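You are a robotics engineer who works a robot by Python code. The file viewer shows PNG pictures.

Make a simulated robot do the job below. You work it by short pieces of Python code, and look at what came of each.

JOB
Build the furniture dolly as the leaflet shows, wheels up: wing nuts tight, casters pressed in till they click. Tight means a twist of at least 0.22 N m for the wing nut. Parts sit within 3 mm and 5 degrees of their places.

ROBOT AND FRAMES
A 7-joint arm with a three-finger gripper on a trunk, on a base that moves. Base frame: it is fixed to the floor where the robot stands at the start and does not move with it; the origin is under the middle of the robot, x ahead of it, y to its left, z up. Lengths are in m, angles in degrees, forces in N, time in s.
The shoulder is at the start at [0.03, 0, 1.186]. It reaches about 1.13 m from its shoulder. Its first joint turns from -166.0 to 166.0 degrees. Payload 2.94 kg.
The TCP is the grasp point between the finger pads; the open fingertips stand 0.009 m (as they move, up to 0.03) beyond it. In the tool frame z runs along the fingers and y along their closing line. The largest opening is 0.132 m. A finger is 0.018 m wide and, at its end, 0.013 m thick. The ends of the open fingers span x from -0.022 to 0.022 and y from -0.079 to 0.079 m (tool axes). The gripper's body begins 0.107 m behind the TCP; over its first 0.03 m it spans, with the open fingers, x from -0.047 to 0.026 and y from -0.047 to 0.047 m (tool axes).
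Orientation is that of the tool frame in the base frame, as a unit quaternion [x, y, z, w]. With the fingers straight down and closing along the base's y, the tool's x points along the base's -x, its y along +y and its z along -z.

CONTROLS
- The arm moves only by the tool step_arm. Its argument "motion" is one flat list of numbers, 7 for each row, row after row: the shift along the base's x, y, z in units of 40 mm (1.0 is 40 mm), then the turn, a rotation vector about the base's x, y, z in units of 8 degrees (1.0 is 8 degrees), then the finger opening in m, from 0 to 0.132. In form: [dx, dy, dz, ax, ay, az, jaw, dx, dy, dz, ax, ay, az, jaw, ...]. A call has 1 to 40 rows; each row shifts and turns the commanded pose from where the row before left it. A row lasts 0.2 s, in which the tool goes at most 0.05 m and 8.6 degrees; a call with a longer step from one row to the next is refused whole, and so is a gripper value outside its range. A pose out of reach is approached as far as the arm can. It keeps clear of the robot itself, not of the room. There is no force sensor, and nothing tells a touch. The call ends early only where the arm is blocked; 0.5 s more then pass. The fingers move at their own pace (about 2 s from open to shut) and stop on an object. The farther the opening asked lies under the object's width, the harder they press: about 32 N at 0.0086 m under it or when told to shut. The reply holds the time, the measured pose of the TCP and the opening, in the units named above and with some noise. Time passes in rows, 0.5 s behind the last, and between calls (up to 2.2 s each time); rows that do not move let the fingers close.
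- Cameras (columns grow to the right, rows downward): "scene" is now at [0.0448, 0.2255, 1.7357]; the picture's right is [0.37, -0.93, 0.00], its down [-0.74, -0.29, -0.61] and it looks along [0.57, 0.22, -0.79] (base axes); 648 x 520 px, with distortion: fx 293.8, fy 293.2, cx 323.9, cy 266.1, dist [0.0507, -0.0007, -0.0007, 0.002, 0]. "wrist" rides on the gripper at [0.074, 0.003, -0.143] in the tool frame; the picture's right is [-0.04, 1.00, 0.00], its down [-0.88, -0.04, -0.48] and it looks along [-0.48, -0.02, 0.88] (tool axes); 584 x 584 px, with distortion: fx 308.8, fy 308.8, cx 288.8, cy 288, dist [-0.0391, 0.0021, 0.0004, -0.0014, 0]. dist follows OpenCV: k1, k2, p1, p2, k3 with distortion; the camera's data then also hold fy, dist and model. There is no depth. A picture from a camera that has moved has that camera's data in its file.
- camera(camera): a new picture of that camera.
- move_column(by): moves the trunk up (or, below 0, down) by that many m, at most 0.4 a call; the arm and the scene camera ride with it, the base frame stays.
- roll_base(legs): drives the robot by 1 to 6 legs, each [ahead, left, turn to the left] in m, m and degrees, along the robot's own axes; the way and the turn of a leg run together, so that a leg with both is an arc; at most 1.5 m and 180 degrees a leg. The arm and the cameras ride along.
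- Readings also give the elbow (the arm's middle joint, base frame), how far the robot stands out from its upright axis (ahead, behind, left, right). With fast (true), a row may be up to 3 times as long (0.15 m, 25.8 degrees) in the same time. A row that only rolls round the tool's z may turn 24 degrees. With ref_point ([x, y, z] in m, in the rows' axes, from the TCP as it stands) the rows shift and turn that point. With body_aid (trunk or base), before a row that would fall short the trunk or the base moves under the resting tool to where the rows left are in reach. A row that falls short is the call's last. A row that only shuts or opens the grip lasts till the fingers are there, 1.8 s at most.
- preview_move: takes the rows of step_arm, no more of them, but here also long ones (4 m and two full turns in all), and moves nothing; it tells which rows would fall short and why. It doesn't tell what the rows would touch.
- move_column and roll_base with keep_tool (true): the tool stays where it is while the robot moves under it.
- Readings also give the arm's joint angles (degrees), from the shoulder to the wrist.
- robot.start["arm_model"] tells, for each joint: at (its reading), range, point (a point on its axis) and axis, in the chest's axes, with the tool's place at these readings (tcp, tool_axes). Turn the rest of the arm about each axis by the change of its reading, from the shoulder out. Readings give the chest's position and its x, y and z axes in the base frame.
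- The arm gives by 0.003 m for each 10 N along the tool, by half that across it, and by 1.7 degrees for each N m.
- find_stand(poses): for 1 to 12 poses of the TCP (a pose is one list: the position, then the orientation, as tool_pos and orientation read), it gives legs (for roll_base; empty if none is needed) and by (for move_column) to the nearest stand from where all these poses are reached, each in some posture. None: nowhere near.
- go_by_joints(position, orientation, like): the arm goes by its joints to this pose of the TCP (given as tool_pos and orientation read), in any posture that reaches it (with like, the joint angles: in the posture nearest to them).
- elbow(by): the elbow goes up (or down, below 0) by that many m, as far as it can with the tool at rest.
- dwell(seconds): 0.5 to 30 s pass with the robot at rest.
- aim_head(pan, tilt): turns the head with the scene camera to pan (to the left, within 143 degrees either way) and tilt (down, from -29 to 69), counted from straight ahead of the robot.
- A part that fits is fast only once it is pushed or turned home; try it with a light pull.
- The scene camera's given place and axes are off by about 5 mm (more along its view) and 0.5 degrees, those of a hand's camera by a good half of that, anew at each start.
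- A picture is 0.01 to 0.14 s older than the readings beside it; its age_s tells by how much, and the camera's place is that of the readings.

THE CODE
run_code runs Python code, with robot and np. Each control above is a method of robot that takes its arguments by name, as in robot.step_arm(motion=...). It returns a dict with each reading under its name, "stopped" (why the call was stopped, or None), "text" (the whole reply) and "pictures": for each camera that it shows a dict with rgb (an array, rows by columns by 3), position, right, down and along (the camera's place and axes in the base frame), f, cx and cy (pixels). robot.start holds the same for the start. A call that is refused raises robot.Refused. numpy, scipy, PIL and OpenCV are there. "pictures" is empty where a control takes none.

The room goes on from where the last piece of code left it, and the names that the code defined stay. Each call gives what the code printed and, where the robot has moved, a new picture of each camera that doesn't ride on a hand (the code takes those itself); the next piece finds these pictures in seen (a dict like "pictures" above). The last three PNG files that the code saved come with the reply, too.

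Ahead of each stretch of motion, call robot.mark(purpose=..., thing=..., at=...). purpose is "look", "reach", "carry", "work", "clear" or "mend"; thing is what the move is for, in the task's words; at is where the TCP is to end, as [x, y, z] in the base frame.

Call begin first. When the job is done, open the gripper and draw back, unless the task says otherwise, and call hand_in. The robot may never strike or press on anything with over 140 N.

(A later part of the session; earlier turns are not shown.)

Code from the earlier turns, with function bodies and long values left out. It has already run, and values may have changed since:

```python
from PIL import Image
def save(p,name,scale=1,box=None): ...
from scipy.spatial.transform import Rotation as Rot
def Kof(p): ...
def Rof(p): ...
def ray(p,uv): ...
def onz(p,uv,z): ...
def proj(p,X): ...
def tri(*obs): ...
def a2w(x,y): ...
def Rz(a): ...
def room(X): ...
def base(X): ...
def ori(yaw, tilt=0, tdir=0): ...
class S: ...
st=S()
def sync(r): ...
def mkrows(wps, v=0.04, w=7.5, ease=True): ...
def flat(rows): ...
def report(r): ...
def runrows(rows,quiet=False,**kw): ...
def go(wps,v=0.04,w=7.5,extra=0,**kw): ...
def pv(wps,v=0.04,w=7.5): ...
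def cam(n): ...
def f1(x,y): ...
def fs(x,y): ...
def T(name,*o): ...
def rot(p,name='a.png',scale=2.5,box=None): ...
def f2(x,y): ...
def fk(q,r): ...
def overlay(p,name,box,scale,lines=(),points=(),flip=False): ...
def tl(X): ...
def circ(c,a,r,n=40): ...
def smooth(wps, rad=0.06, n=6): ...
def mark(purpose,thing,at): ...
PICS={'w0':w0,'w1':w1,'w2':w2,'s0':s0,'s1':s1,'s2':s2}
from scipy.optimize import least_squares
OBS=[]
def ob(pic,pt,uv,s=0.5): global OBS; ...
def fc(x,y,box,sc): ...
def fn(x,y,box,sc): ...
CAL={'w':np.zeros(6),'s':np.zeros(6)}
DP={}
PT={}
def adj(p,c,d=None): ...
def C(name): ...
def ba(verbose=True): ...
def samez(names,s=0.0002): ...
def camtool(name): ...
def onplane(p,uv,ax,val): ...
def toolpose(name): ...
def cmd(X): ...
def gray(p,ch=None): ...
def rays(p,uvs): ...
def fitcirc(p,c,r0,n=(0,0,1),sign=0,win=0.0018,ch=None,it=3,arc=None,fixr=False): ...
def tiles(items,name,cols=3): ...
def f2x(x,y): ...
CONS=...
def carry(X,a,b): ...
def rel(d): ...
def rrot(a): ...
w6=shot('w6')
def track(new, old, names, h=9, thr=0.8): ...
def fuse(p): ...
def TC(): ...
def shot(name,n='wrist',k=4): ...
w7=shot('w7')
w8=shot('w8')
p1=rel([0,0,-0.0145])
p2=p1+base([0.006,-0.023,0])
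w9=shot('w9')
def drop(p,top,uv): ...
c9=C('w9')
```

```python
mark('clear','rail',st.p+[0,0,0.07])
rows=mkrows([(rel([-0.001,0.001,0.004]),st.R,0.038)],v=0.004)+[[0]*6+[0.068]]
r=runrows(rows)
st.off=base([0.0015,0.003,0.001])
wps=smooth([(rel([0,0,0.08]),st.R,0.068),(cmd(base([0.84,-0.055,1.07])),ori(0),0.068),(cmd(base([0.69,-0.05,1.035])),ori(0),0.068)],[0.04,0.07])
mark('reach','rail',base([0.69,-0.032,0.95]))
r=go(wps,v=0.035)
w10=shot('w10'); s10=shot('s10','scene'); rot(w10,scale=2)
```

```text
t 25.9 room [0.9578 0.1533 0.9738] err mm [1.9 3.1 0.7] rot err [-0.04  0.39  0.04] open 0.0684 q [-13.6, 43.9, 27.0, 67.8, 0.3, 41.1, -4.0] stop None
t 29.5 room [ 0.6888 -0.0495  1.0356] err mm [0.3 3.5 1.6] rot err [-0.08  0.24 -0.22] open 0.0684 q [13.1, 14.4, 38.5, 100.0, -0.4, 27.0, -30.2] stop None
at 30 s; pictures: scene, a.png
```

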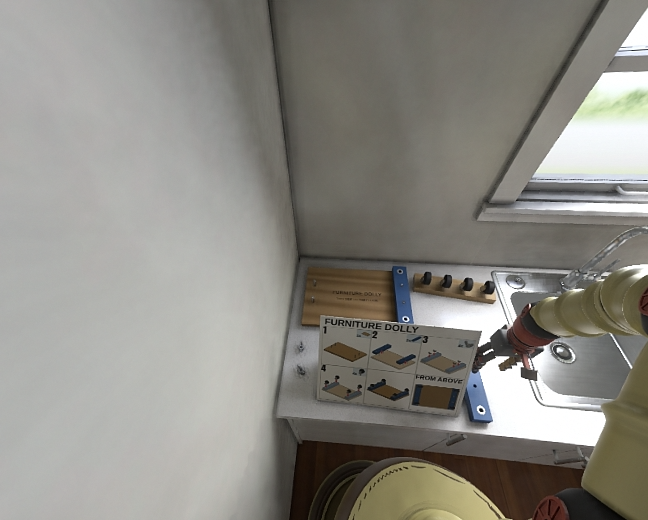

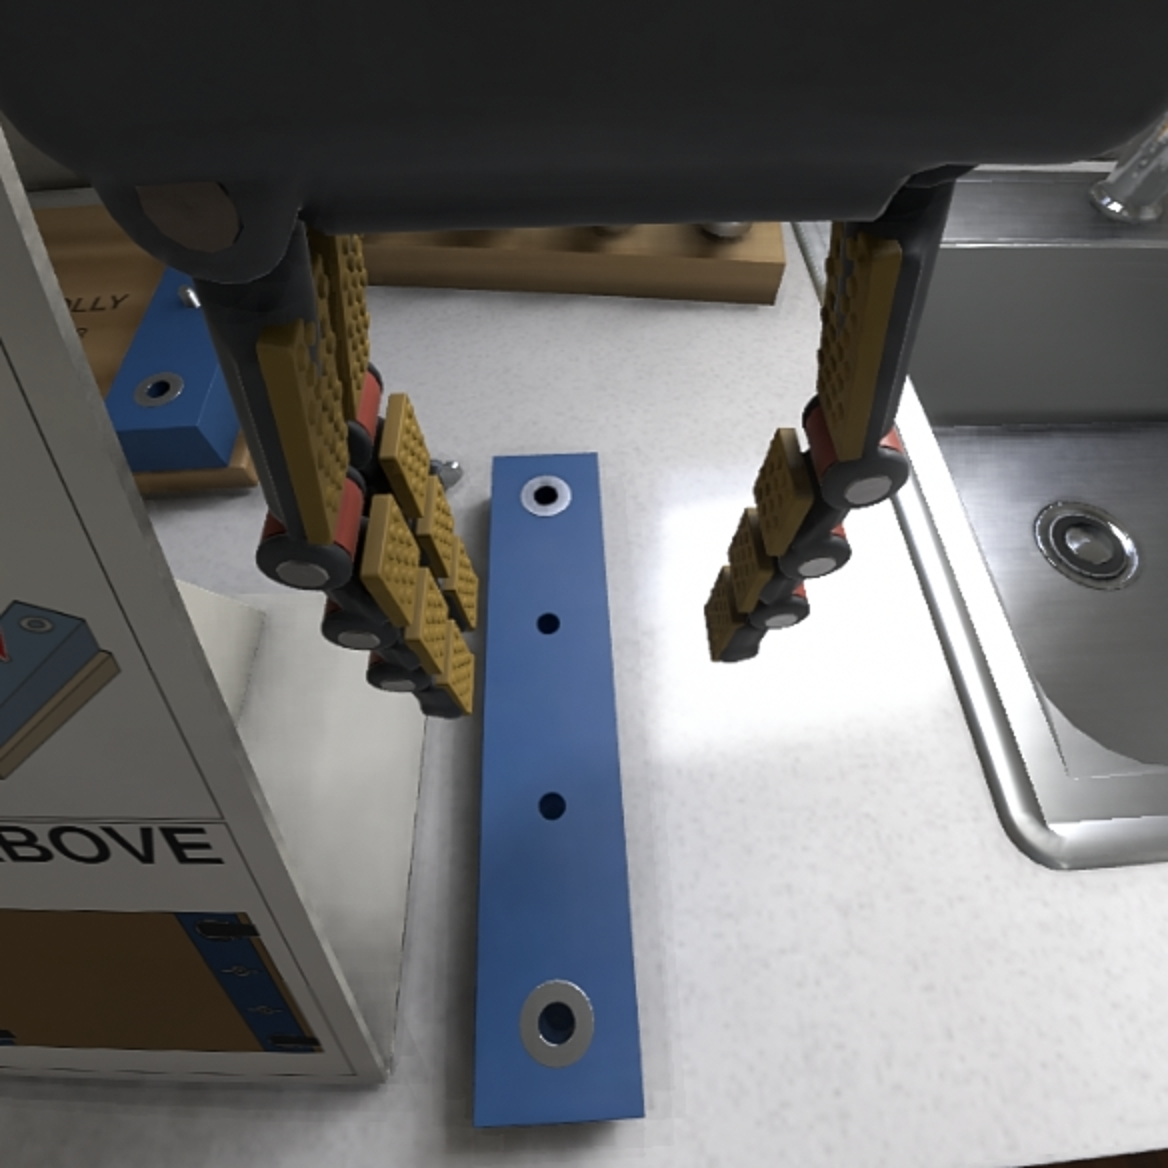

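```python
for n,r0,sg in [('A1',.012,0),('A2',.0048,1),('A3',.0048,1),('A4',.012,0)]:
    c,rr,e=fitcirc(C('w10'),PT[n],r0,sign=sg,ch=[0,0,1] if sg else [.5,.5,0],win=0.003,it=4); print(n,room(c),round(rr,5),round(e,2)); ob('w10',n,proj(C('w10'),c)[0],0.25)
ob('w10','Ac1',f2x(493,456)); ob('w10','Ac2',f2x(597,452))
ba(False)
P,R=toolpose('w10'); print(room(P),room(P-st.p),room(np.degrees((R*st.R.inv()).as_rotvec())))
print(room(PT['A1']),room(PT['A4']))
c=C('w10')
for uv in [(388,1075),(425,720)]: print('plate',room(onz(c,f2x(*uv),0.915)))
def roomcam(c):
    q=dict(c)
    for k in('position','right','down','along'): q[k]=room(c[k])
    return q
for uv in [(380,1075),(240,820),(5,125)]:
    o,d=ray(roomcam(c),f2x(*uv)); n=np.array([0.262,0,-0.146]); t=(n@(np.array([0.5698,0,0.9179])-o))/(n@d); print('edge',o+d*t)
```

```text
A1 [ 0.5858 -0.035   0.9421] 0.01193 0.1
A2 [ 0.6528 -0.0348  0.9421] 0.00489 0.07
A3 [ 0.7269 -0.0347  0.942 ] 0.00482 0.07
A4 [ 0.7942 -0.0346  0.9421] 0.01183 0.08
[ 0.6887 -0.0493  1.0353] [0.0002 0.0037 0.0013] [-0.1592  0.2317 -0.2036]
[ 0.5856 -0.0344  0.9418] [ 0.7937 -0.034   0.942 ]
plate [0.5688 0.026  0.915 ]
plate [0.6955 0.0217 0.915 ]
edge [0.5692 0.0282 0.9169]
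edge [0.6366 0.0291 1.0377]
edge [0.6959 0.0177 1.1441]
at 30 s; pictures: none, as the robot has not moved
```

```python
st.off=P-st.p
g=(PT['A2']+PT['A3'])/2+base([0.001,0.0005,0]); g[2]=0.950
Rg=rrot([0.1,-0.2,0.25])
wps=smooth([(cmd(g+base([0,-0.004,0.04])),Rg,0.066),(cmd(g+[0,0,0.025]),Rg,0.066,0.015),(cmd(g),Rg,0.066,0.012)],0.02)
mark('reach','rail',g)
r=go(wps,v=0.02)
r=runrows([[0]*6+[0.038]])
w11=shot('w11'); rot(w11,scale=2)
```

```text
t 31.2 room [ 0.6911 -0.0346  0.9494] err mm [0.7 2.8 0.7] rot err [-0.23  0.1  -0.13] open 0.066 q [11.5, 22.4, 42.7, 96.1, 0.1, 18.5, -29.5] stop None
t 32.4 room [ 0.691  -0.0346  0.9492] err mm [0.6 2.8 0.5] rot err [-0.23  0.1  -0.02] open 0.0516 q [11.5, 22.5, 42.7, 96.0, 0.0, 18.5, -29.4] stop None
at 32 s; pictures: scene, a.png
```

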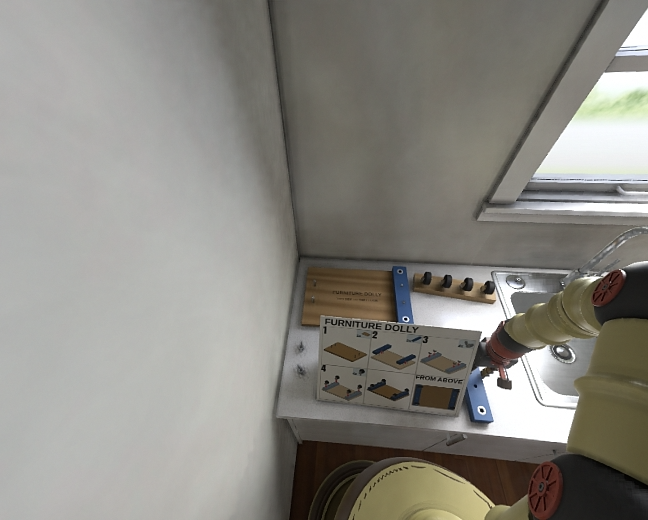

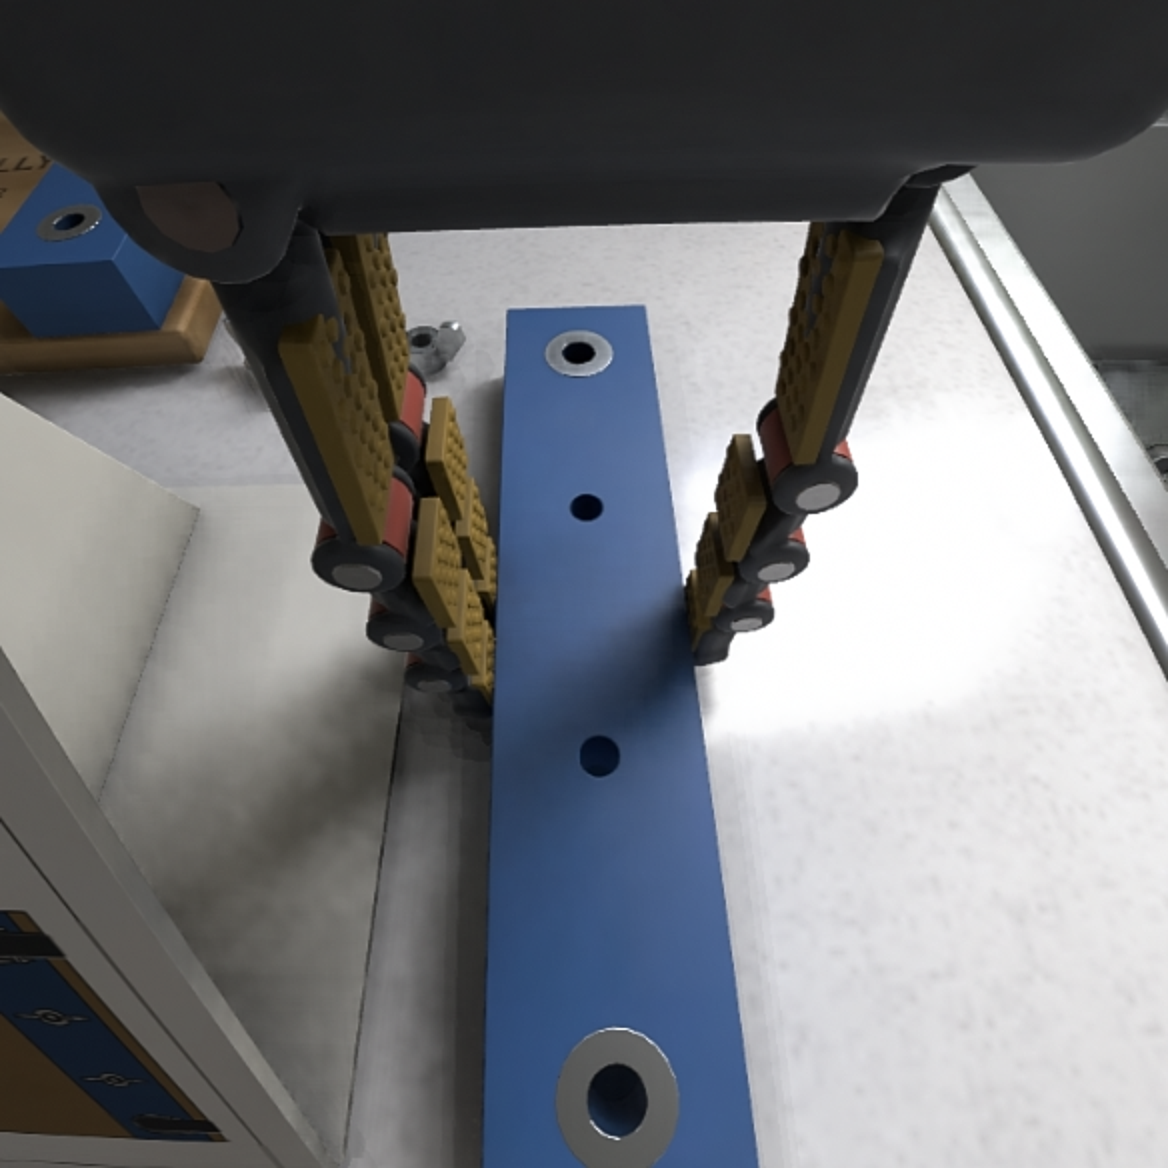

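```python
c=C('w11'); HA={}
for n,r0,sg in [('A1',.012,0),('A2',.0048,1),('A3',.0048,1),('A4',.012,0)]:
    X,rr,e=fitcirc(c,PT[n],r0,sign=sg,ch=[0,0,1] if sg else [.5,.5,0],win=0.003,it=4); print(n,room(X),round(rr,5),round(e,2)); HA[n]=proj(c,X)[0]
print(np.linalg.norm(onz(c,HA['A1'],0.942)-onz(c,HA['A4'],0.942)))
wps=smooth([(rel([0.005,-0.022,0.11]),st.R,0.038,0.025),(cmd(base([0.956,-0.056,1.075])),st.R,0.038),(cmd(base([0.955,0.2,1.065])),st.R,0.038),(cmd(base([0.955,0.436,1.025])),st.R,0.038)],[0.05,0.09,0.1])
pv(wps)
mark('carry','rail',base([0.955,0.484,0.969]))
r=go(wps,v=0.04)
w12=shot('w12'); rot(w12,scale=2)
```

```text
A1 [ 0.5849 -0.0361  0.9418] 0.0119 0.14
A2 [ 0.6518 -0.0357  0.9418] 0.00493 0.07
A3 [ 0.7256 -0.0353  0.9418] 0.00487 0.05
A4 [ 0.7926 -0.035   0.942 ] 0.01181 0.11
0.20760845905924583
every row is in reach
t 37.8 room [0.9574 0.4361 1.0223] err mm [ 2.6  3.8 -1.4] rot err [-0.23  0.1  -0.13] open 0.0516 q [-36.6, 45.0, 23.6, 62.3, -0.1, 48.7, 18.8] stop None
at 38 s; pictures: scene, a.png
```

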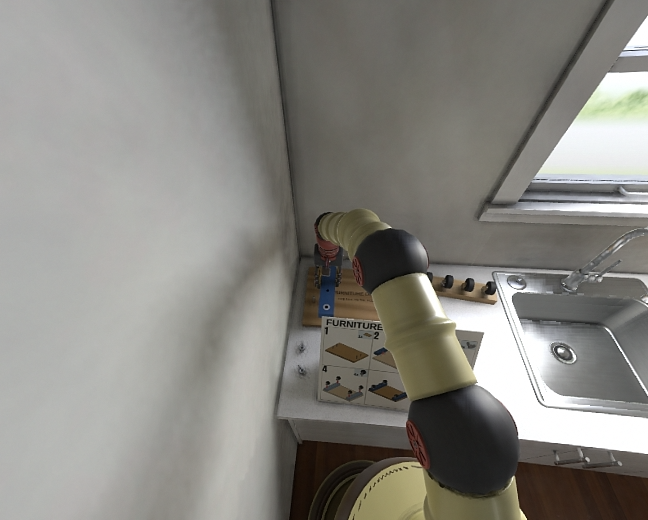

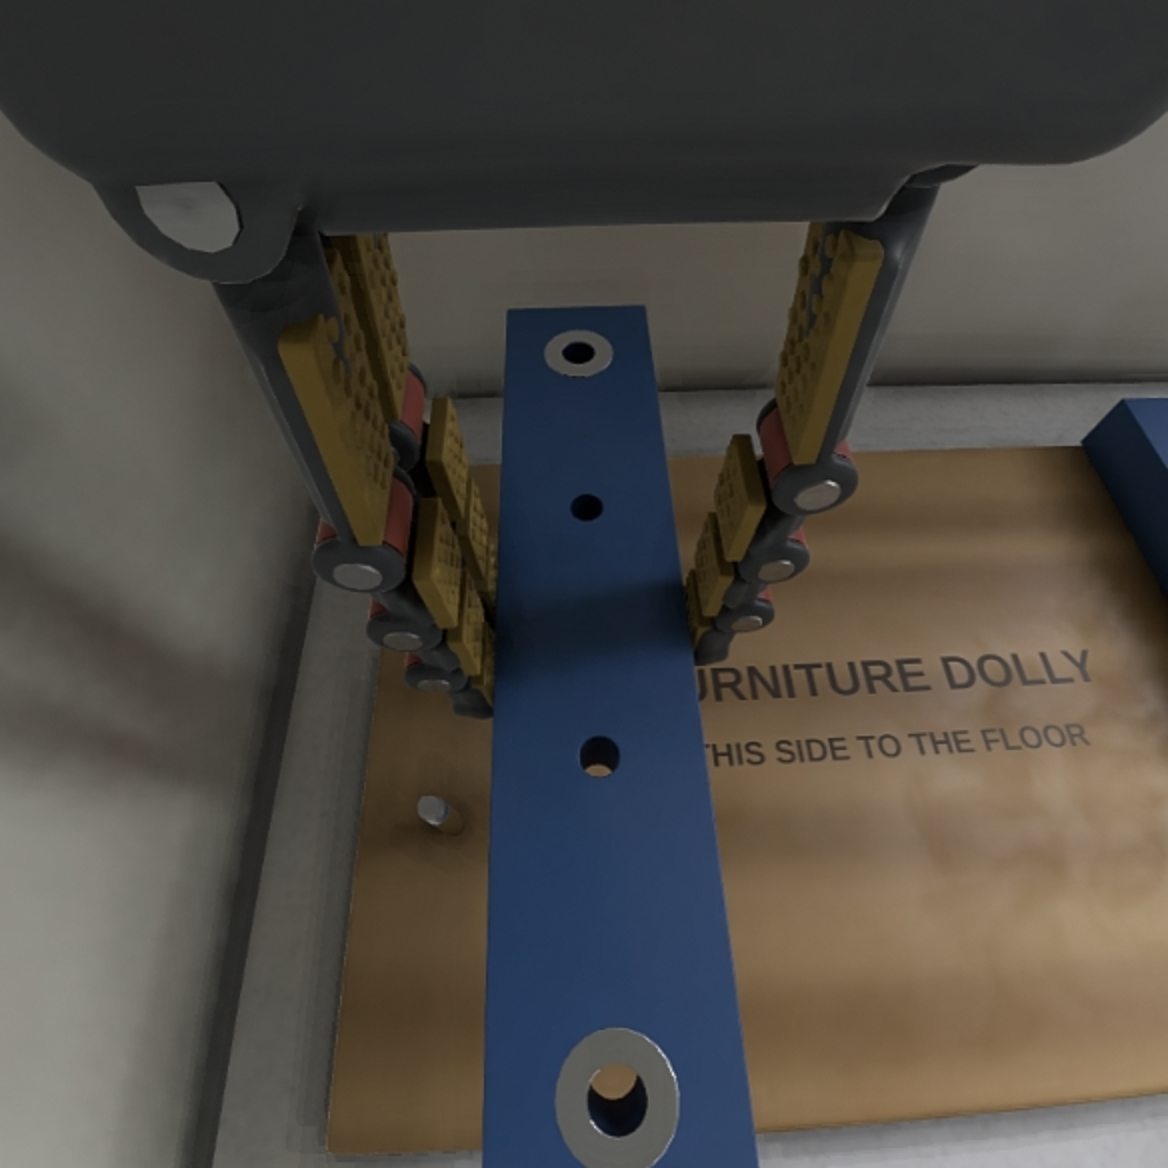

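```python
def tiles(items,name,cols=3,gain=None):
    ims=[]
    for p,c,h,sc in items:
        box=(int(c[0]-h),int(c[1]-h),int(c[0]+h),int(c[1]+h)); im=Image.fromarray(p['rgb']).rotate(180).crop(box).resize((2*h*sc,2*h*sc),Image.BICUBIC)
        a=np.asarray(im).astype(float); a=np.clip(a*255/max(np.percentile(a,99.5),60),0,255); ims.append(Image.fromarray(a.astype(np.uint8))); print('tile box',box[:2],'scale',sc)
    w=max(i.width for i in ims); out=Image.new('RGB',(w*min(cols,len(ims)),w*((len(ims)+cols-1)//cols)))
    for k,i in enumerate(ims): out.paste(i,((k%cols)*w,(k//cols)*w))
    out.save(name)
tiles([(w12,(220,408),20,12),(w12,(525,350),40,6),(w12,(170,564),20,12)],'a.png')
```

```text
tile box (200, 388) scale 12
tile box (485, 310) scale 6
tile box (150, 544) scale 12
at 38 s; pictures: a.png
```

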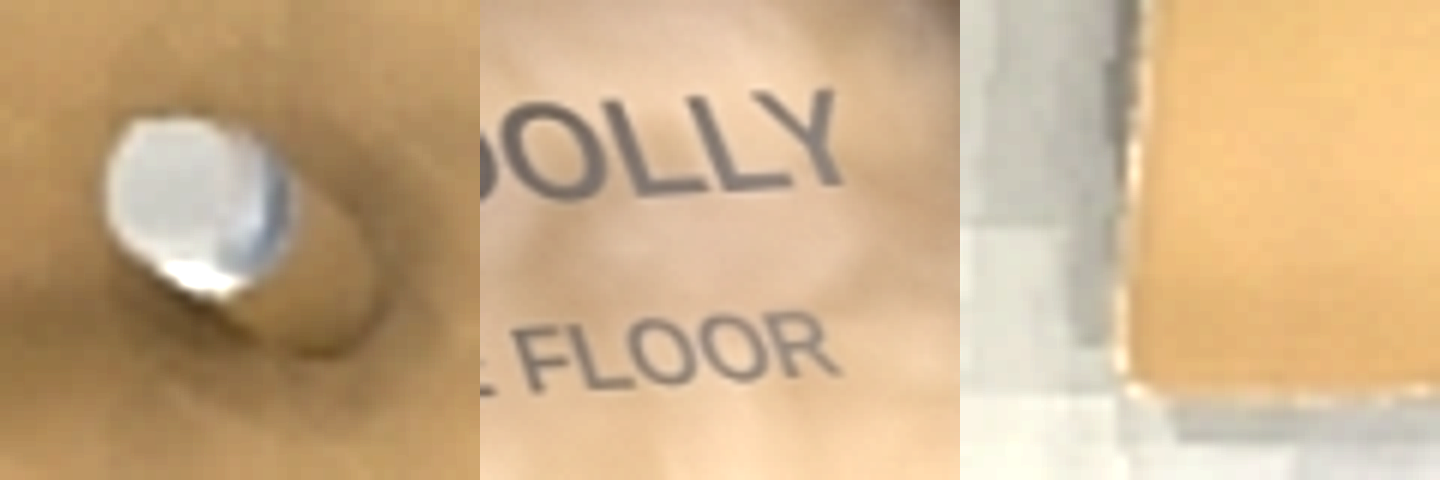

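```python
B0={n:PT[n].copy() for n in ['tLn','tLf','sLn','sLf','tRn','tRf','sRn','sRf','Yt','Yf','Rl','bFL','bFR','bBL','bBR']}
ctr=(B0['sLn']+B0['sRf'])/2
def bmove(X,x): return Rz(x[3])@(np.array(X)-ctr)+ctr+x[:3]
o12={'tLn':(fc(167,180,(200,388),12),.25),'sLn':(fc(314,294,(200,388),12),.5),'Yt':(fc(348,91,(485,310),6),.4),'Yf':(fc(354,183,(485,310),6),.4),'Rl':(fc(355,374,(485,310),6),.4),'bFL':(fc(162,395,(150,544),12),2)}
c=C('w12')
s=least_squares(lambda x:np.concatenate([(proj(c,bmove(B0[n],x))[0]-uv)/sg for n,(uv,sg) in o12.items()]+[[x[2]/0.002]]),np.zeros(4),x_scale=1e-3)
print(room(s.x[:3]),np.degrees(s.x[3]),s.fun)
for n in('tLn','tLf','tRn','tRf'): print(n,room(bmove(B0[n],s.x)))
c11=C('w11'); zA=0.942
A11={n:onz(c11,HA[n],zA) for n in HA}
for n,r0,sg in [('A1',.012,0),('A2',.0048,1),('A3',.0048,1),('A4',.012,0)]:
    X0=carry(A11[n],c11,c); X,rr,e=fitcirc(c,X0,r0,sign=sg,ch=[0,0,1] if sg else [.5,.5,0]); print(n,room(X0),room(X),round(rr,5))
zb=0.9333+s.x[2]
for uv in [(372,700),(329,1140),(340,1153),(1160,1096),(680,456),(1075,447)]: print('edge',room(onz(c,f2x(*uv),zb)))
for uv in [(214,1160),(285,700)]: print('wall',room(onz(c,f2x(*uv),0.9135+s.x[2])))
P,R=toolpose('w12'); print(room(P),room(P-st.p),room(np.degrees((R*st.R.inv()).as_rotvec())))
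```

```text
[ 0.0039 -0.018   0.0008] -0.10839190411194503 [ 0.1564 -0.2242 -0.349   0.1792  0.7329 -0.458   0.1084  0.3033 -0.8872  0.1206  0.2957  1.1316  0.3949]
tLn [0.9157 0.4864 0.9717]
tLf [0.9894 0.4867 0.9717]
tRn [0.9175 0.1568 0.9717]
tRf [0.9912 0.1569 0.9717]
A1 [0.8515 0.4351 1.0149] [0.8514 0.4351 1.0149] 0.01201
A2 [0.9183 0.4354 1.0149] [0.9182 0.4353 1.0149] 0.00492
A3 [0.992  0.4357 1.0149] [0.992  0.4357 1.0149] 0.00481
A4 [1.0591 0.4359 1.0149] [1.0592 0.436  1.0149] 0.01204
edge [0.9629 0.5207 0.9341]
edge [0.8274 0.518  0.9341]
edge [0.8243 0.5144 0.9341]
edge [0.8251 0.2674 0.9341]
edge [1.0806 0.3875 0.9341]
edge [1.0805 0.1881 0.9341]
wall [0.8178 0.5611 0.9143]
wall [0.971  0.5651 0.9143]
[0.9574 0.4364 1.0222] [ 0.0026  0.0041 -0.0015] [-0.2257  0.1462 -0.0391]
at 38 s; pictures: none, as the robot has not moved
```

```python
r=go([(rel([-0.0022,0.0512,-0.0105]),st.R,0.038)],v=0.02)
w13=shot('w13'); tiles([(w6,(300,380),16,15),(w13,(300,380),16,15)],'b.png')
B1_={n:bmove(B0[n],s.x) for n in B0}
for n in('Yf','Rl','Yt'): PT[n+'2']=B1_[n]
track('w13','w12',['Yf2','Rl2','Yt2'],thr=2)
rot(w13,scale=1.5)
```

```text
t 39.1 room [0.9553 0.4861 1.0138] err mm [2.7 2.6 0.6] rot err [-0.23  0.1  -0.13] open 0.0516 q [-40.3, 48.2, 22.4, 59.2, -0.1, 49.8, 22.5] stop None
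tile box (284, 364) scale 15
tile box (284, 364) scale 15
at 39 s; pictures: scene, b.png, a.png
```

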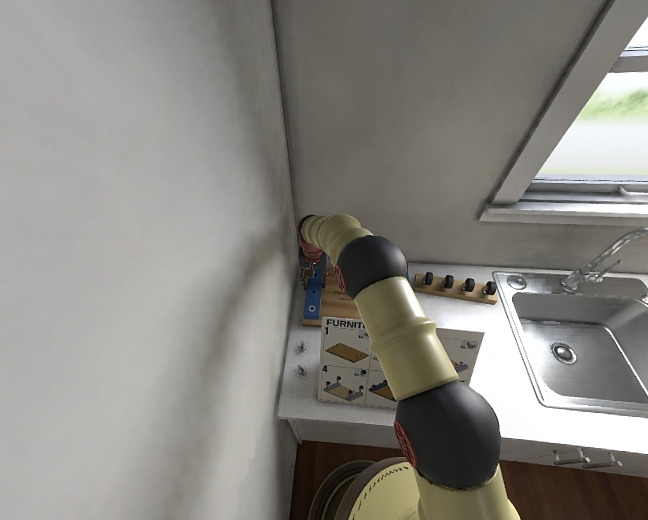

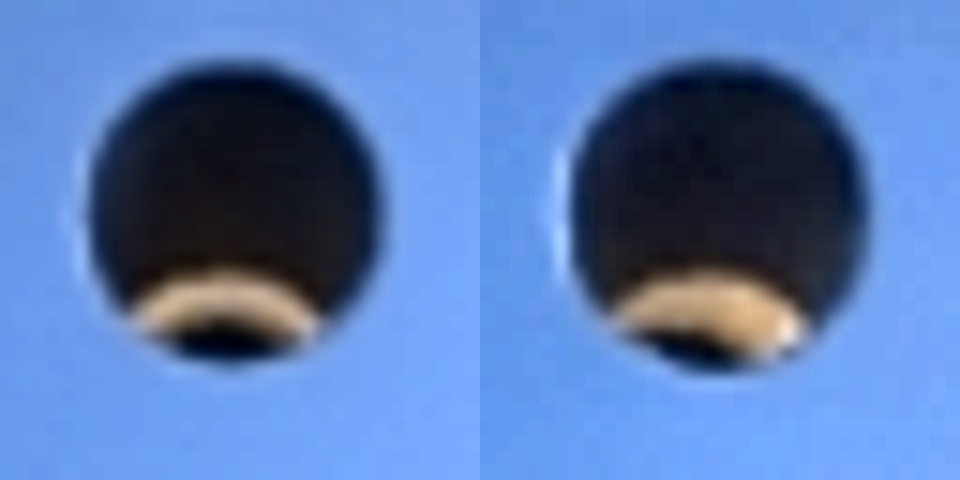

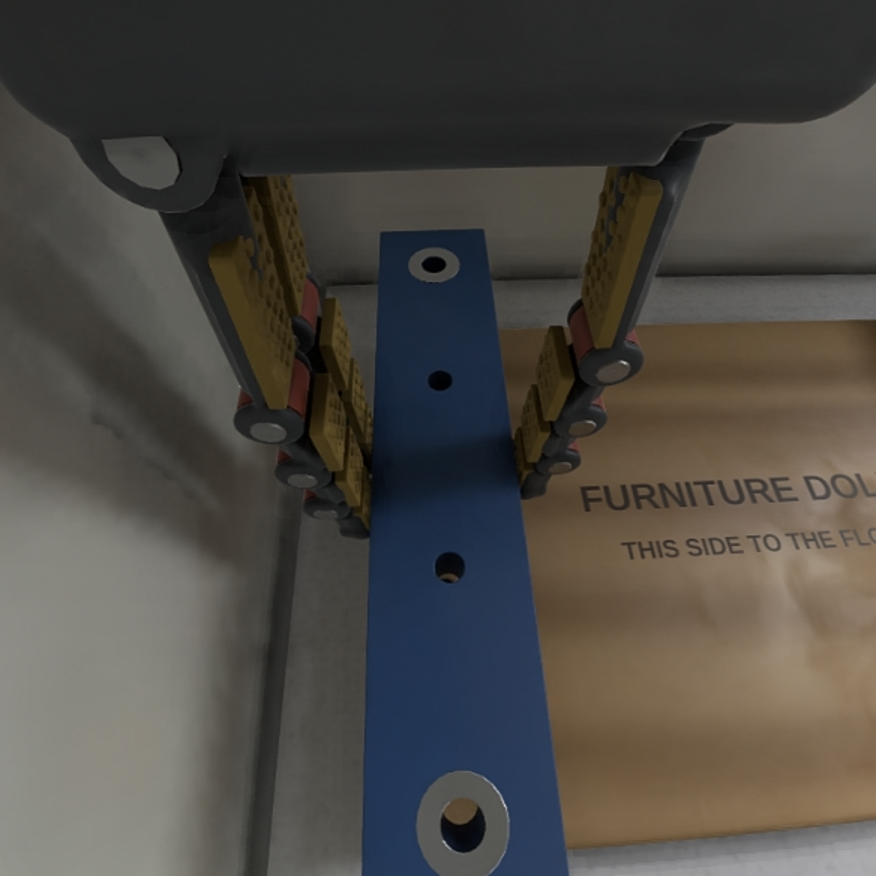

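```python
def relpose(new,old,names,tilt=0.001,show=True):
    # refine the pose of picture 'new' against fixed points (already in OBS for 'new')
    o=[x for x in OBS if x[0]==new and x[1] in names]
    X=np.array([PT[x[1]] for x in o]);uv=np.array([x[2] for x in o]);sg=np.array([x[3] for x in o])
    f=lambda d:np.r_[((proj(adj(PICS[new],CAL['w'],d),X)-uv)/sg[:,None]).ravel(),d/([.0012]*3+[tilt,tilt,0.003])]
    s=least_squares(f,np.zeros(6),x_scale=1e-3,loss='soft_l1'); DP[new]=s.x
    if show: print(new,'dp',np.round(room(s.x[:3])*1000,1),np.round(np.degrees(room(s.x[3:])),2),'rms',np.round(np.sqrt(np.mean((s.fun[:-6].reshape(-1,2)*sg[:,None])**2)),2))
TX=[]
for i,uv in enumerate([(735,685),(800,680),(870,676),(930,672),(745,752),(810,750),(880,745),(940,742),(1000,670),(1020,738),(1065,668)]):
    PT['x%d'%i]=onz(C('w12'),f2x(*uv),zb); TX.append('x%d'%i)
OBS_keep=list(OBS)
track('w13','w12',TX); relpose('w13','w12',TX); OBS=OBS_keep
for n in A11: print(n,room(carry(A11[n],c11,C('w13'))))
```

```text
x0 [-0.33  1.89] 0.99
x1 [-0.5   1.86] 0.99
x2 [-0.69  1.88] 0.99
x3 [-0.87  1.87] 0.98
x4 [-0.42  1.81] 0.99
x5 [-0.63  1.8 ] 0.98
x6 [-0.82  1.78] 0.98
x7 [-0.93  1.79] 0.98
x8 [-1.05  1.79] 0.99
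w13 dp [-0.8 -0.2 -1.7] [0.01 0.01 0.01] rms 0.03
A1 [0.8485 0.4847 1.0045]
A2 [0.9153 0.485  1.0045]
A3 [0.9889 0.4853 1.0045]
A4 [1.0561 0.4855 1.0045]
at 39 s; pictures: none, as the robot has not moved
```

```python
rows=mkrows([(rel([0.0004,0.0015,0]),st.R,0.038)])
p0=st.p.copy(); st.p=rel([0.0004,0.0015,0]); rows+=mkrows([(rel([0,0,-0.018]),st.R,0.038)],v=0.005); st.p=p0
r=runrows(rows)
w14=shot('w14'); tiles([(w14,(300,380),16,15),(w14,(293,254),16,15)],'b.png')
OBS_keep=list(OBS)
track('w14','w12',TX[:7]); relpose('w14','w12',TX); OBS=OBS_keep
for n in A11: print(n,room(carry(A11[n],c11,C('w14'))))
```

```text
t 40.4 room [0.9543 0.4884 0.9987] err mm [1.3 3.4 3.5] rot err [-0.34  0.12 -0.02] open 0.0516 q [-40.5, 49.6, 22.6, 58.4, -0.3, 49.1, 22.7] stop None
tile box (284, 364) scale 15
tile box (277, 238) scale 15
x0 [0.59 1.01] 0.99
x1 [0.46 1.01] 0.99
x2 [0.3 1. ] 0.99
x3 [0.13 0.89] 0.98
x4 [0.57 0.97] 0.98
x5 [0.44 0.94] 0.99
x6 [0.29 0.93] 0.97
w14 dp [-0.5 -0.7 -0.9] [0.   0.01 0.03] rms 0.04
A1 [0.8481 0.4864 0.9906]
A2 [0.9149 0.4868 0.9906]
A3 [0.9885 0.4873 0.9907]
A4 [1.0557 0.4876 0.9907]
at 40 s; pictures: scene, b.png
```

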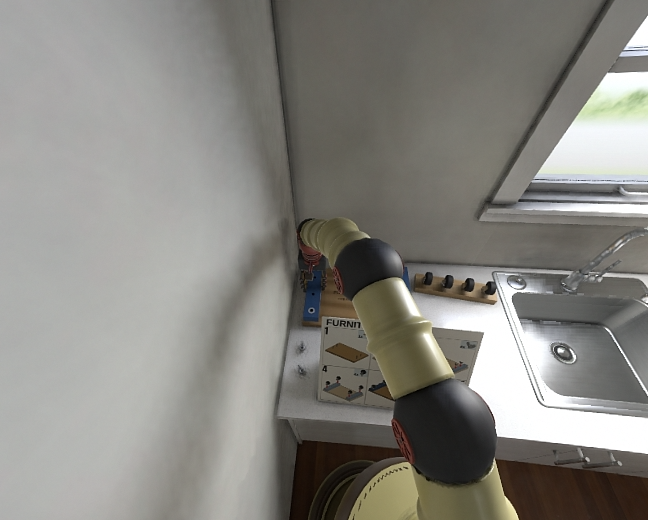

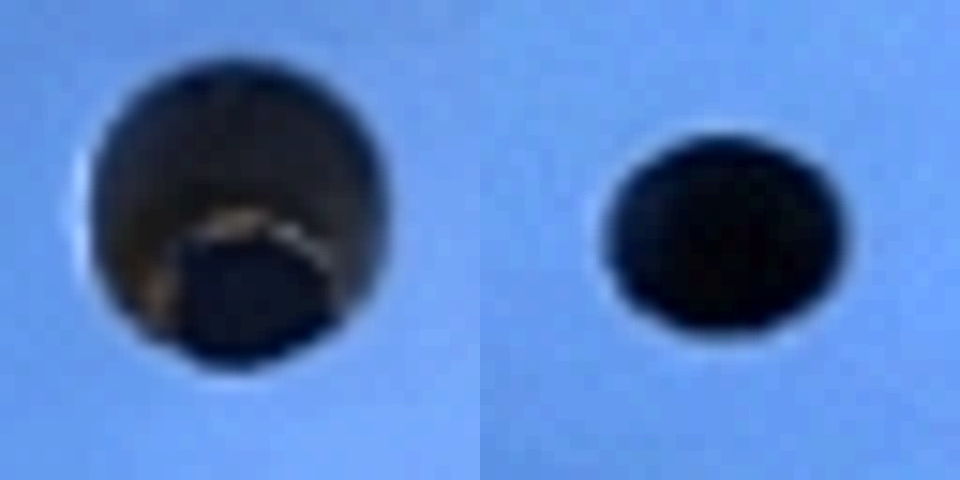

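```python
r=go([(rel([0.0005,-0.0003,-0.0285]),st.R,0.038)],v=0.008)
w15=shot('w15'); rot(w15,scale=1.5)
OBS_keep=list(OBS)
track('w15','w12',TX[:2]+TX[4:6]); relpose('w15','w12',TX); OBS=OBS_keep
for n in A11: print(n,room(carry(A11[n],c11,C('w15'))))
F=onz(C('w11'),f2x(199,508),0.916); print('fin foot',room(F), room(onz(C('w11'),f2x(100,808),0.916)))
for pic,uv in [('w3',f1(2,360)),('w3',f1(285,592)),('w4',f2x(2,203))]: print('fin',onplane(roomcam(C(pic)),uv,1,room(F)[1]))
for a,b in [(('w5',fc(55,200,(412,495),6)),('w5',fc(430,323,(412,495),6))),(('w6',f2x(843,1074)),('w6',f2x(968,1165)))]:
    A,B=room(onz(C(a[0]),a[1],0.934)),room(onz(C(b[0]),b[1],0.934)); print(A,B,(A+B)/2,np.linalg.norm(A-B),np.degrees(np.arctan2(*(A-B)[1::-1])))
print(room(PT['n3']),room(PT['n4']))
```

```text
t 41.7 room [0.9562 0.4876 0.9688] err mm [2.7 2.9 2.1] rot err [-0.33  0.23 -0.02] open 0.0516 q [-40.4, 52.4, 22.8, 56.8, -0.2, 47.8, 22.6] stop None
x0 [0.88 1.57] 0.99
x1 [0.77 1.39] 0.99
x4 [0.88 1.71] 0.99
x5 [0.9  1.69] 0.99
w15 dp [-1.  -0.3 -0.2] [-0.    0.01 -0.01] rms 0.06
A1 [0.8492 0.4861 0.9617]
A2 [0.916  0.4865 0.9616]
A3 [0.9897 0.487  0.9615]
A4 [1.0568 0.4873 0.9614]
fin foot [0.7501 0.1018 0.916 ] [0.6476 0.1032 0.916 ]
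fin [0.712  0.1018 1.0709]
fin [0.7401 0.1018 0.971 ]
fin [0.7331 0.1018 0.9957]
[0.8339 0.0489 0.934 ] [0.8208 0.0113 0.934 ] [0.8274 0.0301 0.934 ] 0.039766154284324326 70.64843286678637
[0.8341 0.1073 0.934 ] [0.8108 0.077  0.934 ] [0.8224 0.0921 0.934 ] 0.038215911999689045 52.44077150190871
[0.8205 0.0902 0.9228] [0.827  0.0278 0.9228]
at 42 s; pictures: scene, a.png
```

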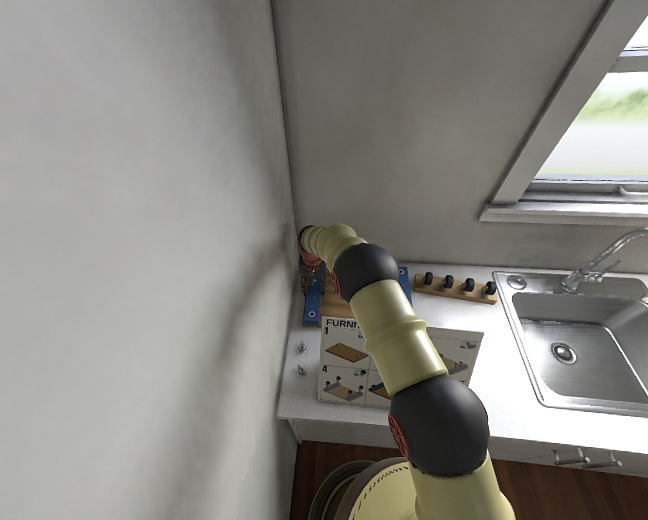

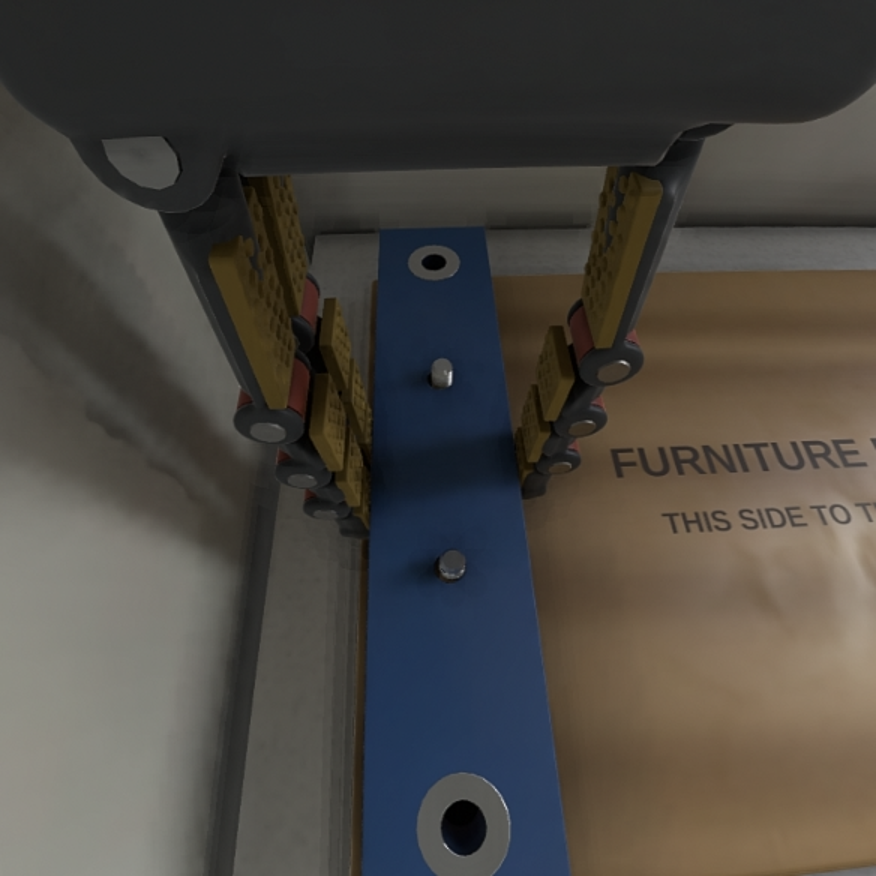

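```python
mark('clear','rail',st.p+[0,0,0.06])
r=runrows([[0]*6+[0.065]])
st.off=base([0.0018,0.003,0.001])
n3=PT['n3'].copy()
wps=smooth([(rel([0,-0.002,0.065]),st.R,0.065),(cmd(base([0.90,0.33,1.045])),ori(15),0.065),(cmd(np.r_[n3[:2],1.035]+base([0.012,0.02,0])),ori(52),0.034),(cmd(np.r_[n3[:2],0.985]),ori(52),0.034,0.025)],[0.03,0.08,0.04])
mark('reach','wing nut',np.r_[n3[:2],0.94])
r=go(wps,v=0.04)
w16=shot('w16'); rot(w16,scale=2)
```

```text
t 43.4 room [0.9561 0.4882 0.9672] err mm [2.6 3.4 0.5] rot err [-0.38 -0.11  0.09] open 0.0652 q [-40.4, 51.9, 23.2, 57.4, -0.4, 46.8, 22.7] stop None
t 46.9 room [0.8196 0.0913 0.9857] err mm [0.8 4.1 1.7] rot err [-0.12 -0.4   0.2 ] open 0.0345 q [-6.2, 26.0, 37.5, 87.5, 0.1, 28.4, -63.7] stop None
at 47 s; pictures: scene, a.png
```

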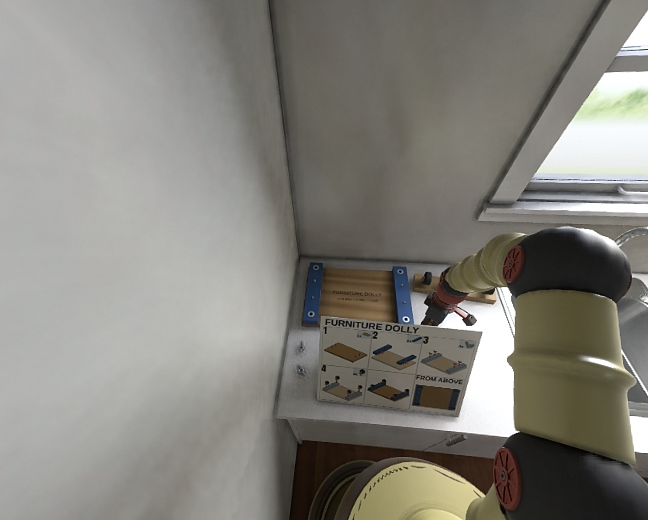

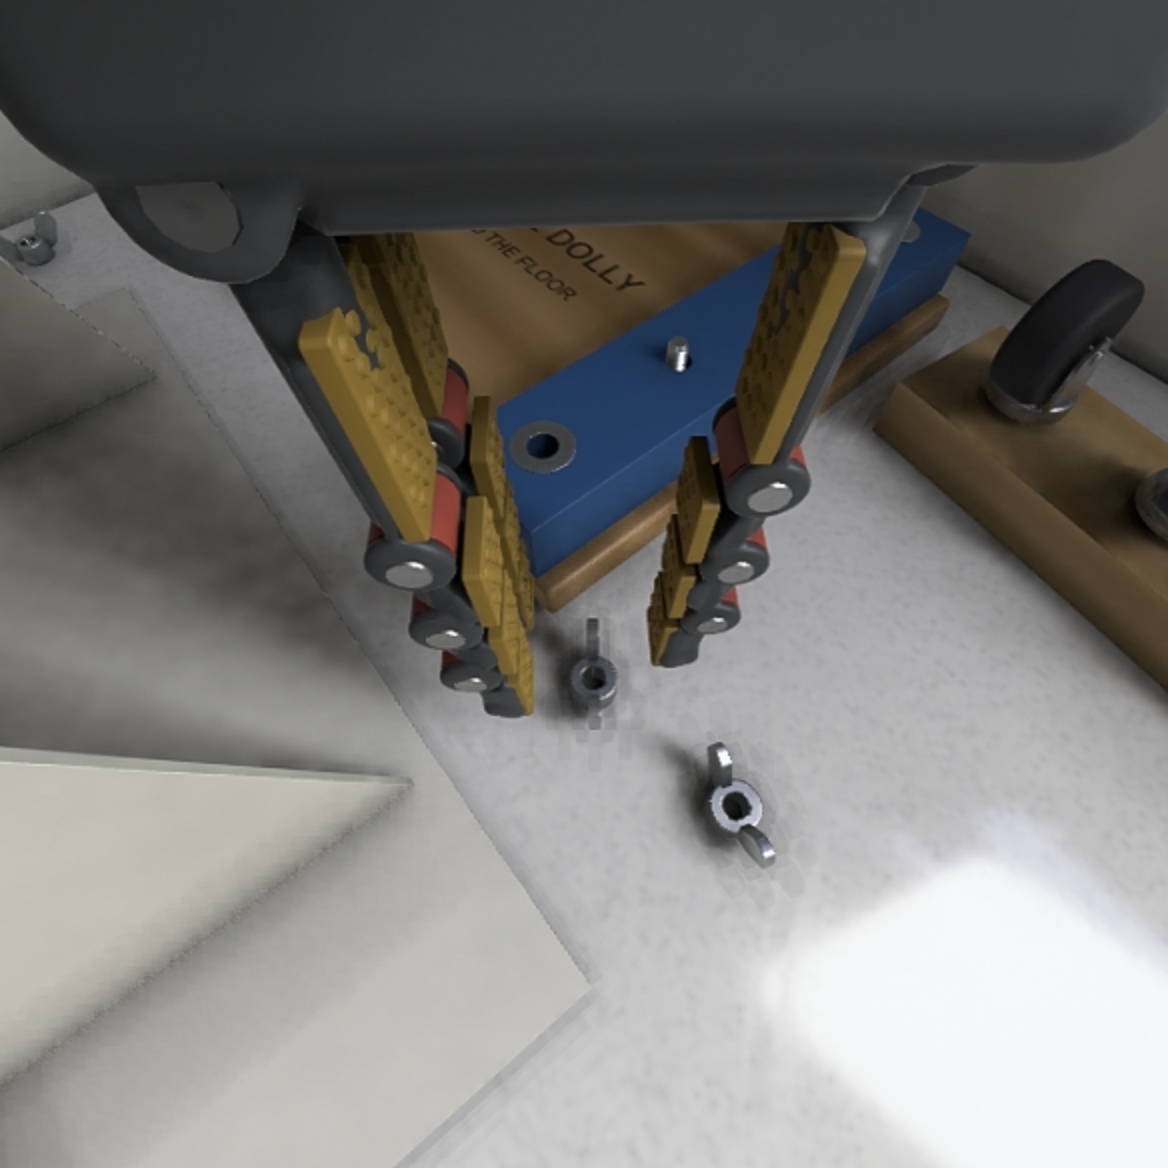

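```python
c=C('w16')
for n,uv in [('n3',f2x(595,679)),('n4',f2x(737,806))]:
    X,rr,e=fitcirc(c,onz(c,uv,0.9235),0.0042,sign=1,win=0.001); print(n,room(X),rr,e); ob('w16',n,proj(c,X)[0],0.3)
ob('w16','n2',f2x(30,242),0.7)
ob('w11','n4',f2x(424,339),0.5)
for n in ('A1','A2','A3','A4'): ob('w11',n+'g',HA[n],0.25); PT[n+'g']=A11[n].copy()
CONS+=[samez(['A1','A1g','A2g','A3g','A4g']),lambda D:(np.linalg.norm(D['A1g']-D['A4g'])-np.linalg.norm(D['A1']-D['A4']))/0.0001]
# right rail, as it now sits
for pic,uv,r0 in [('w16',f2x(543,447),.012),('w10',f2x(158,389),.012),('w11',f2x(70,222),.012)]:
    X,rr,e=fitcirc(C(pic),onz(C(pic),uv,0.962),r0,ch=[.5,.5,0]); print(pic,room(X),rr,e); ob(pic,'kRn',proj(C(pic),X)[0],0.3)
ba()
for n in ['n1','n2','n3','n4','kRn','A1','tRn','sRn']: print(n,room(PT[n]))
FO=[]
bx=(170,240)
for uv,x,y in [((503,1055),1,1),((522,778),2,1),((530,672),-2,1),((546,428),-1,1)]: FO.append((fc(*uv,bx,9),x,y))
for uv,x,y in [((312,892),3,-1),((272,652),-3,-1)]: FO.append((fc(*uv,(330,230),9),x,y))
def fingercal():
    t=TC()
    def f(v):
        q=dict(t); q['position']=t['position']+[v[0],v[1],0]; w=v[3]
        xs={1:.013+w,2:.013-w,3:w}
        return np.concatenate([proj(q,[np.sign(x)*xs[abs(x)],y*v[4],v[2]])[0]-uv for uv,x,y in FO]+[[(v[4]-0.039)/0.0003]])
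    s=least_squares(f,[0,0,0.02,0.009,0.039],x_scale=1e-3); print('finger cal',s.x,np.round(s.fun,1),t['position']); return np.r_[s.x[:2],0]
FOFF=fingercal()
tiles([(w16,(297,338),30,8),(w16,(369,403),36,7)],'b.png')
```

```text
n3 [0.822  0.091  0.9235] 0.0042938553242362594 0.126215413702407
n4 [0.8285 0.0289 0.9235] 0.004421289043980054 0.16202229244232397
w16 [0.8546 0.1574 0.962 ] 0.01202766685540754 0.19953963850428785
w10 [0.8541 0.1567 0.962 ] 0.012070725458496056 0.3106038600557926
w11 [0.8527 0.1563 0.962 ] 0.011965668419124248 0.37107437990925374
cost 34.468517863011606 n 225
w [-0.1092 -2.5362  0.3508] [-0.3604  0.0291  0.017 ]
s [ 0.1337  0.0965 -5.5528] [ 0.1136 -0.0928  0.0444]
s1 [-0.4  0.2  1. ] [-0.03  0.   -0.02] rms 0.2
s2 [-0. -0. -0.] [ 0.01 -0.    0.  ] rms 0.13
w0 [-0.3  0.   0.4] [ 0.12 -0.02 -0.05] rms 0.49
w1 [0.6 0.1 1.2] [ 0.08 -0.06 -0.05] rms 0.35
w10 [-0.1  0.3 -0.3] [-0.02  0.02  0.01] rms 0.19
w11 [ 0.3  0.2 -0. ] [ 0.03 -0.   -0.02] rms 0.13
w16 [-1.2 -1.   0.3] [0.01 0.05 0.02] rms 0.17
w2 [ 0.2 -0.4  0.1] [-0.04 -0.04  0.01] rms 0.29
w3 [0.1 0.4 0.3] [ 0.02  0.03 -0.01] rms 0.22
w4 [ 0.3 -0.1 -0.6] [-0.   -0.04 -0.  ] rms 0.14
w5 [-0.  -0.4 -0.4] [-0.03 -0.02  0.03] rms 0.21
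w6 [ 0.7  0.2 -0. ] [ 0.01 -0.04  0.  ] rms 0.07
w7 [-1.3  0.4  0.2] [ 0.    0.04 -0.05] rms 0.04
n1 [0.6641 0.5023 0.9224]
n2 [0.7412 0.5112 0.9223]
n3 [0.8206 0.0904 0.9225]
n4 [0.827  0.028  0.9225]
kRn [0.8528 0.1564 0.9625]
A1 [ 0.5851 -0.0342  0.9415]
tRn [0.9139 0.175  0.9708]
sRn [0.9139 0.175  0.9324]
finger cal [-0.0008  0.0004  0.022   0.009   0.039 ] [-0.3 -0.1 -0.  -0.6  0.1  0.4  0.1 -0.3  0.  -0.3  0.1  0.9  0.1] [ 0.0756  0.0032 -0.1417]
tile box (267, 308) scale 8
tile box (333, 367) scale 7
at 47 s; pictures: b.png
```

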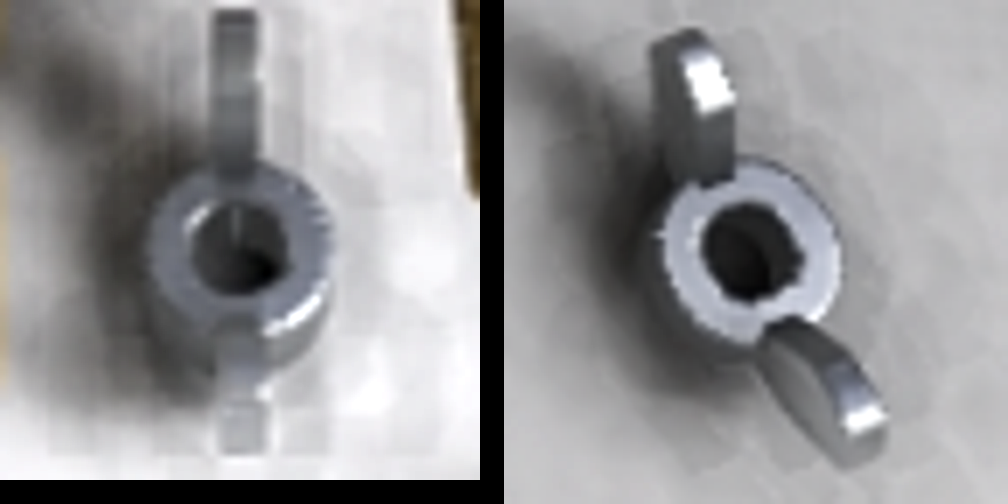

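```python
def TCf():
    t=TC(); t['position']=t['position']+FOFF; return t
def toolpose(name):
    c=C(name); t=TCf(); R=Rof(c).T@Rof(t); return np.array(c['position'])-R@t['position'],Rot.from_matrix(R)
def intool(name,X):
    P,R=toolpose(name); return R.inv().apply(np.array(X)-P)
P,R=toolpose('w16'); print(room(P),intool('w16',PT['n3']))
g=PT['n3'].copy(); g[2]=0.9405
d=g-P; print(room(d))
r=go([(st.p+d*[1,1,0.4],st.R,0.03),(st.p+d,st.R,0.03)],v=0.012)
w17=shot('w17'); rot(w17,scale=2)
c=C('w17')
for n in ('n3','n4'):
    X,rr,e=fitcirc(c,PT[n],0.0042,sign=1,win=0.0025,it=4); print(n,room(X),rr,e); ob('w17',n,proj(c,X)[0],0.3)
X,rr,e=fitcirc(c,PT['kRn'],0.012,ch=[.5,.5,0],win=0.003,it=4); print(room(X),rr,e); ob('w17','kRn',proj(c,X)[0],0.3)
relpose('w17',None,['n3','n4','kRn']); print(room(toolpose('w17')[0]),intool('w17',PT['n3']))
```

```text
[0.8177 0.0892 0.9861] [-0.0025 -0.0012  0.0636]
[ 0.0029  0.0012 -0.0456]
t 48.5 room [0.8228 0.0905 0.942 ] err mm [1.2 2.1 3.6] rot err [-0.25  0.04  0.2 ] open 0.0302 q [-6.5, 31.2, 38.5, 84.2, -0.3, 26.0, -63.1] stop None
n3 [0.8211 0.0906 0.9225] 0.004301982588316769 0.16906847049198975
n4 [0.8277 0.0279 0.9225] 0.004477022292751989 0.20547671695919825
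[0.8538 0.1574 0.9625] 0.012146171840541741 0.19347395322202302
w17 dp [-0.3  0.1 -0.9] [-0.    0.01 -0.02] rms 0.07
[0.8222 0.0901 0.941 ] [0.0006 0.0015 0.0185]
at 49 s; pictures: scene, a.png
```

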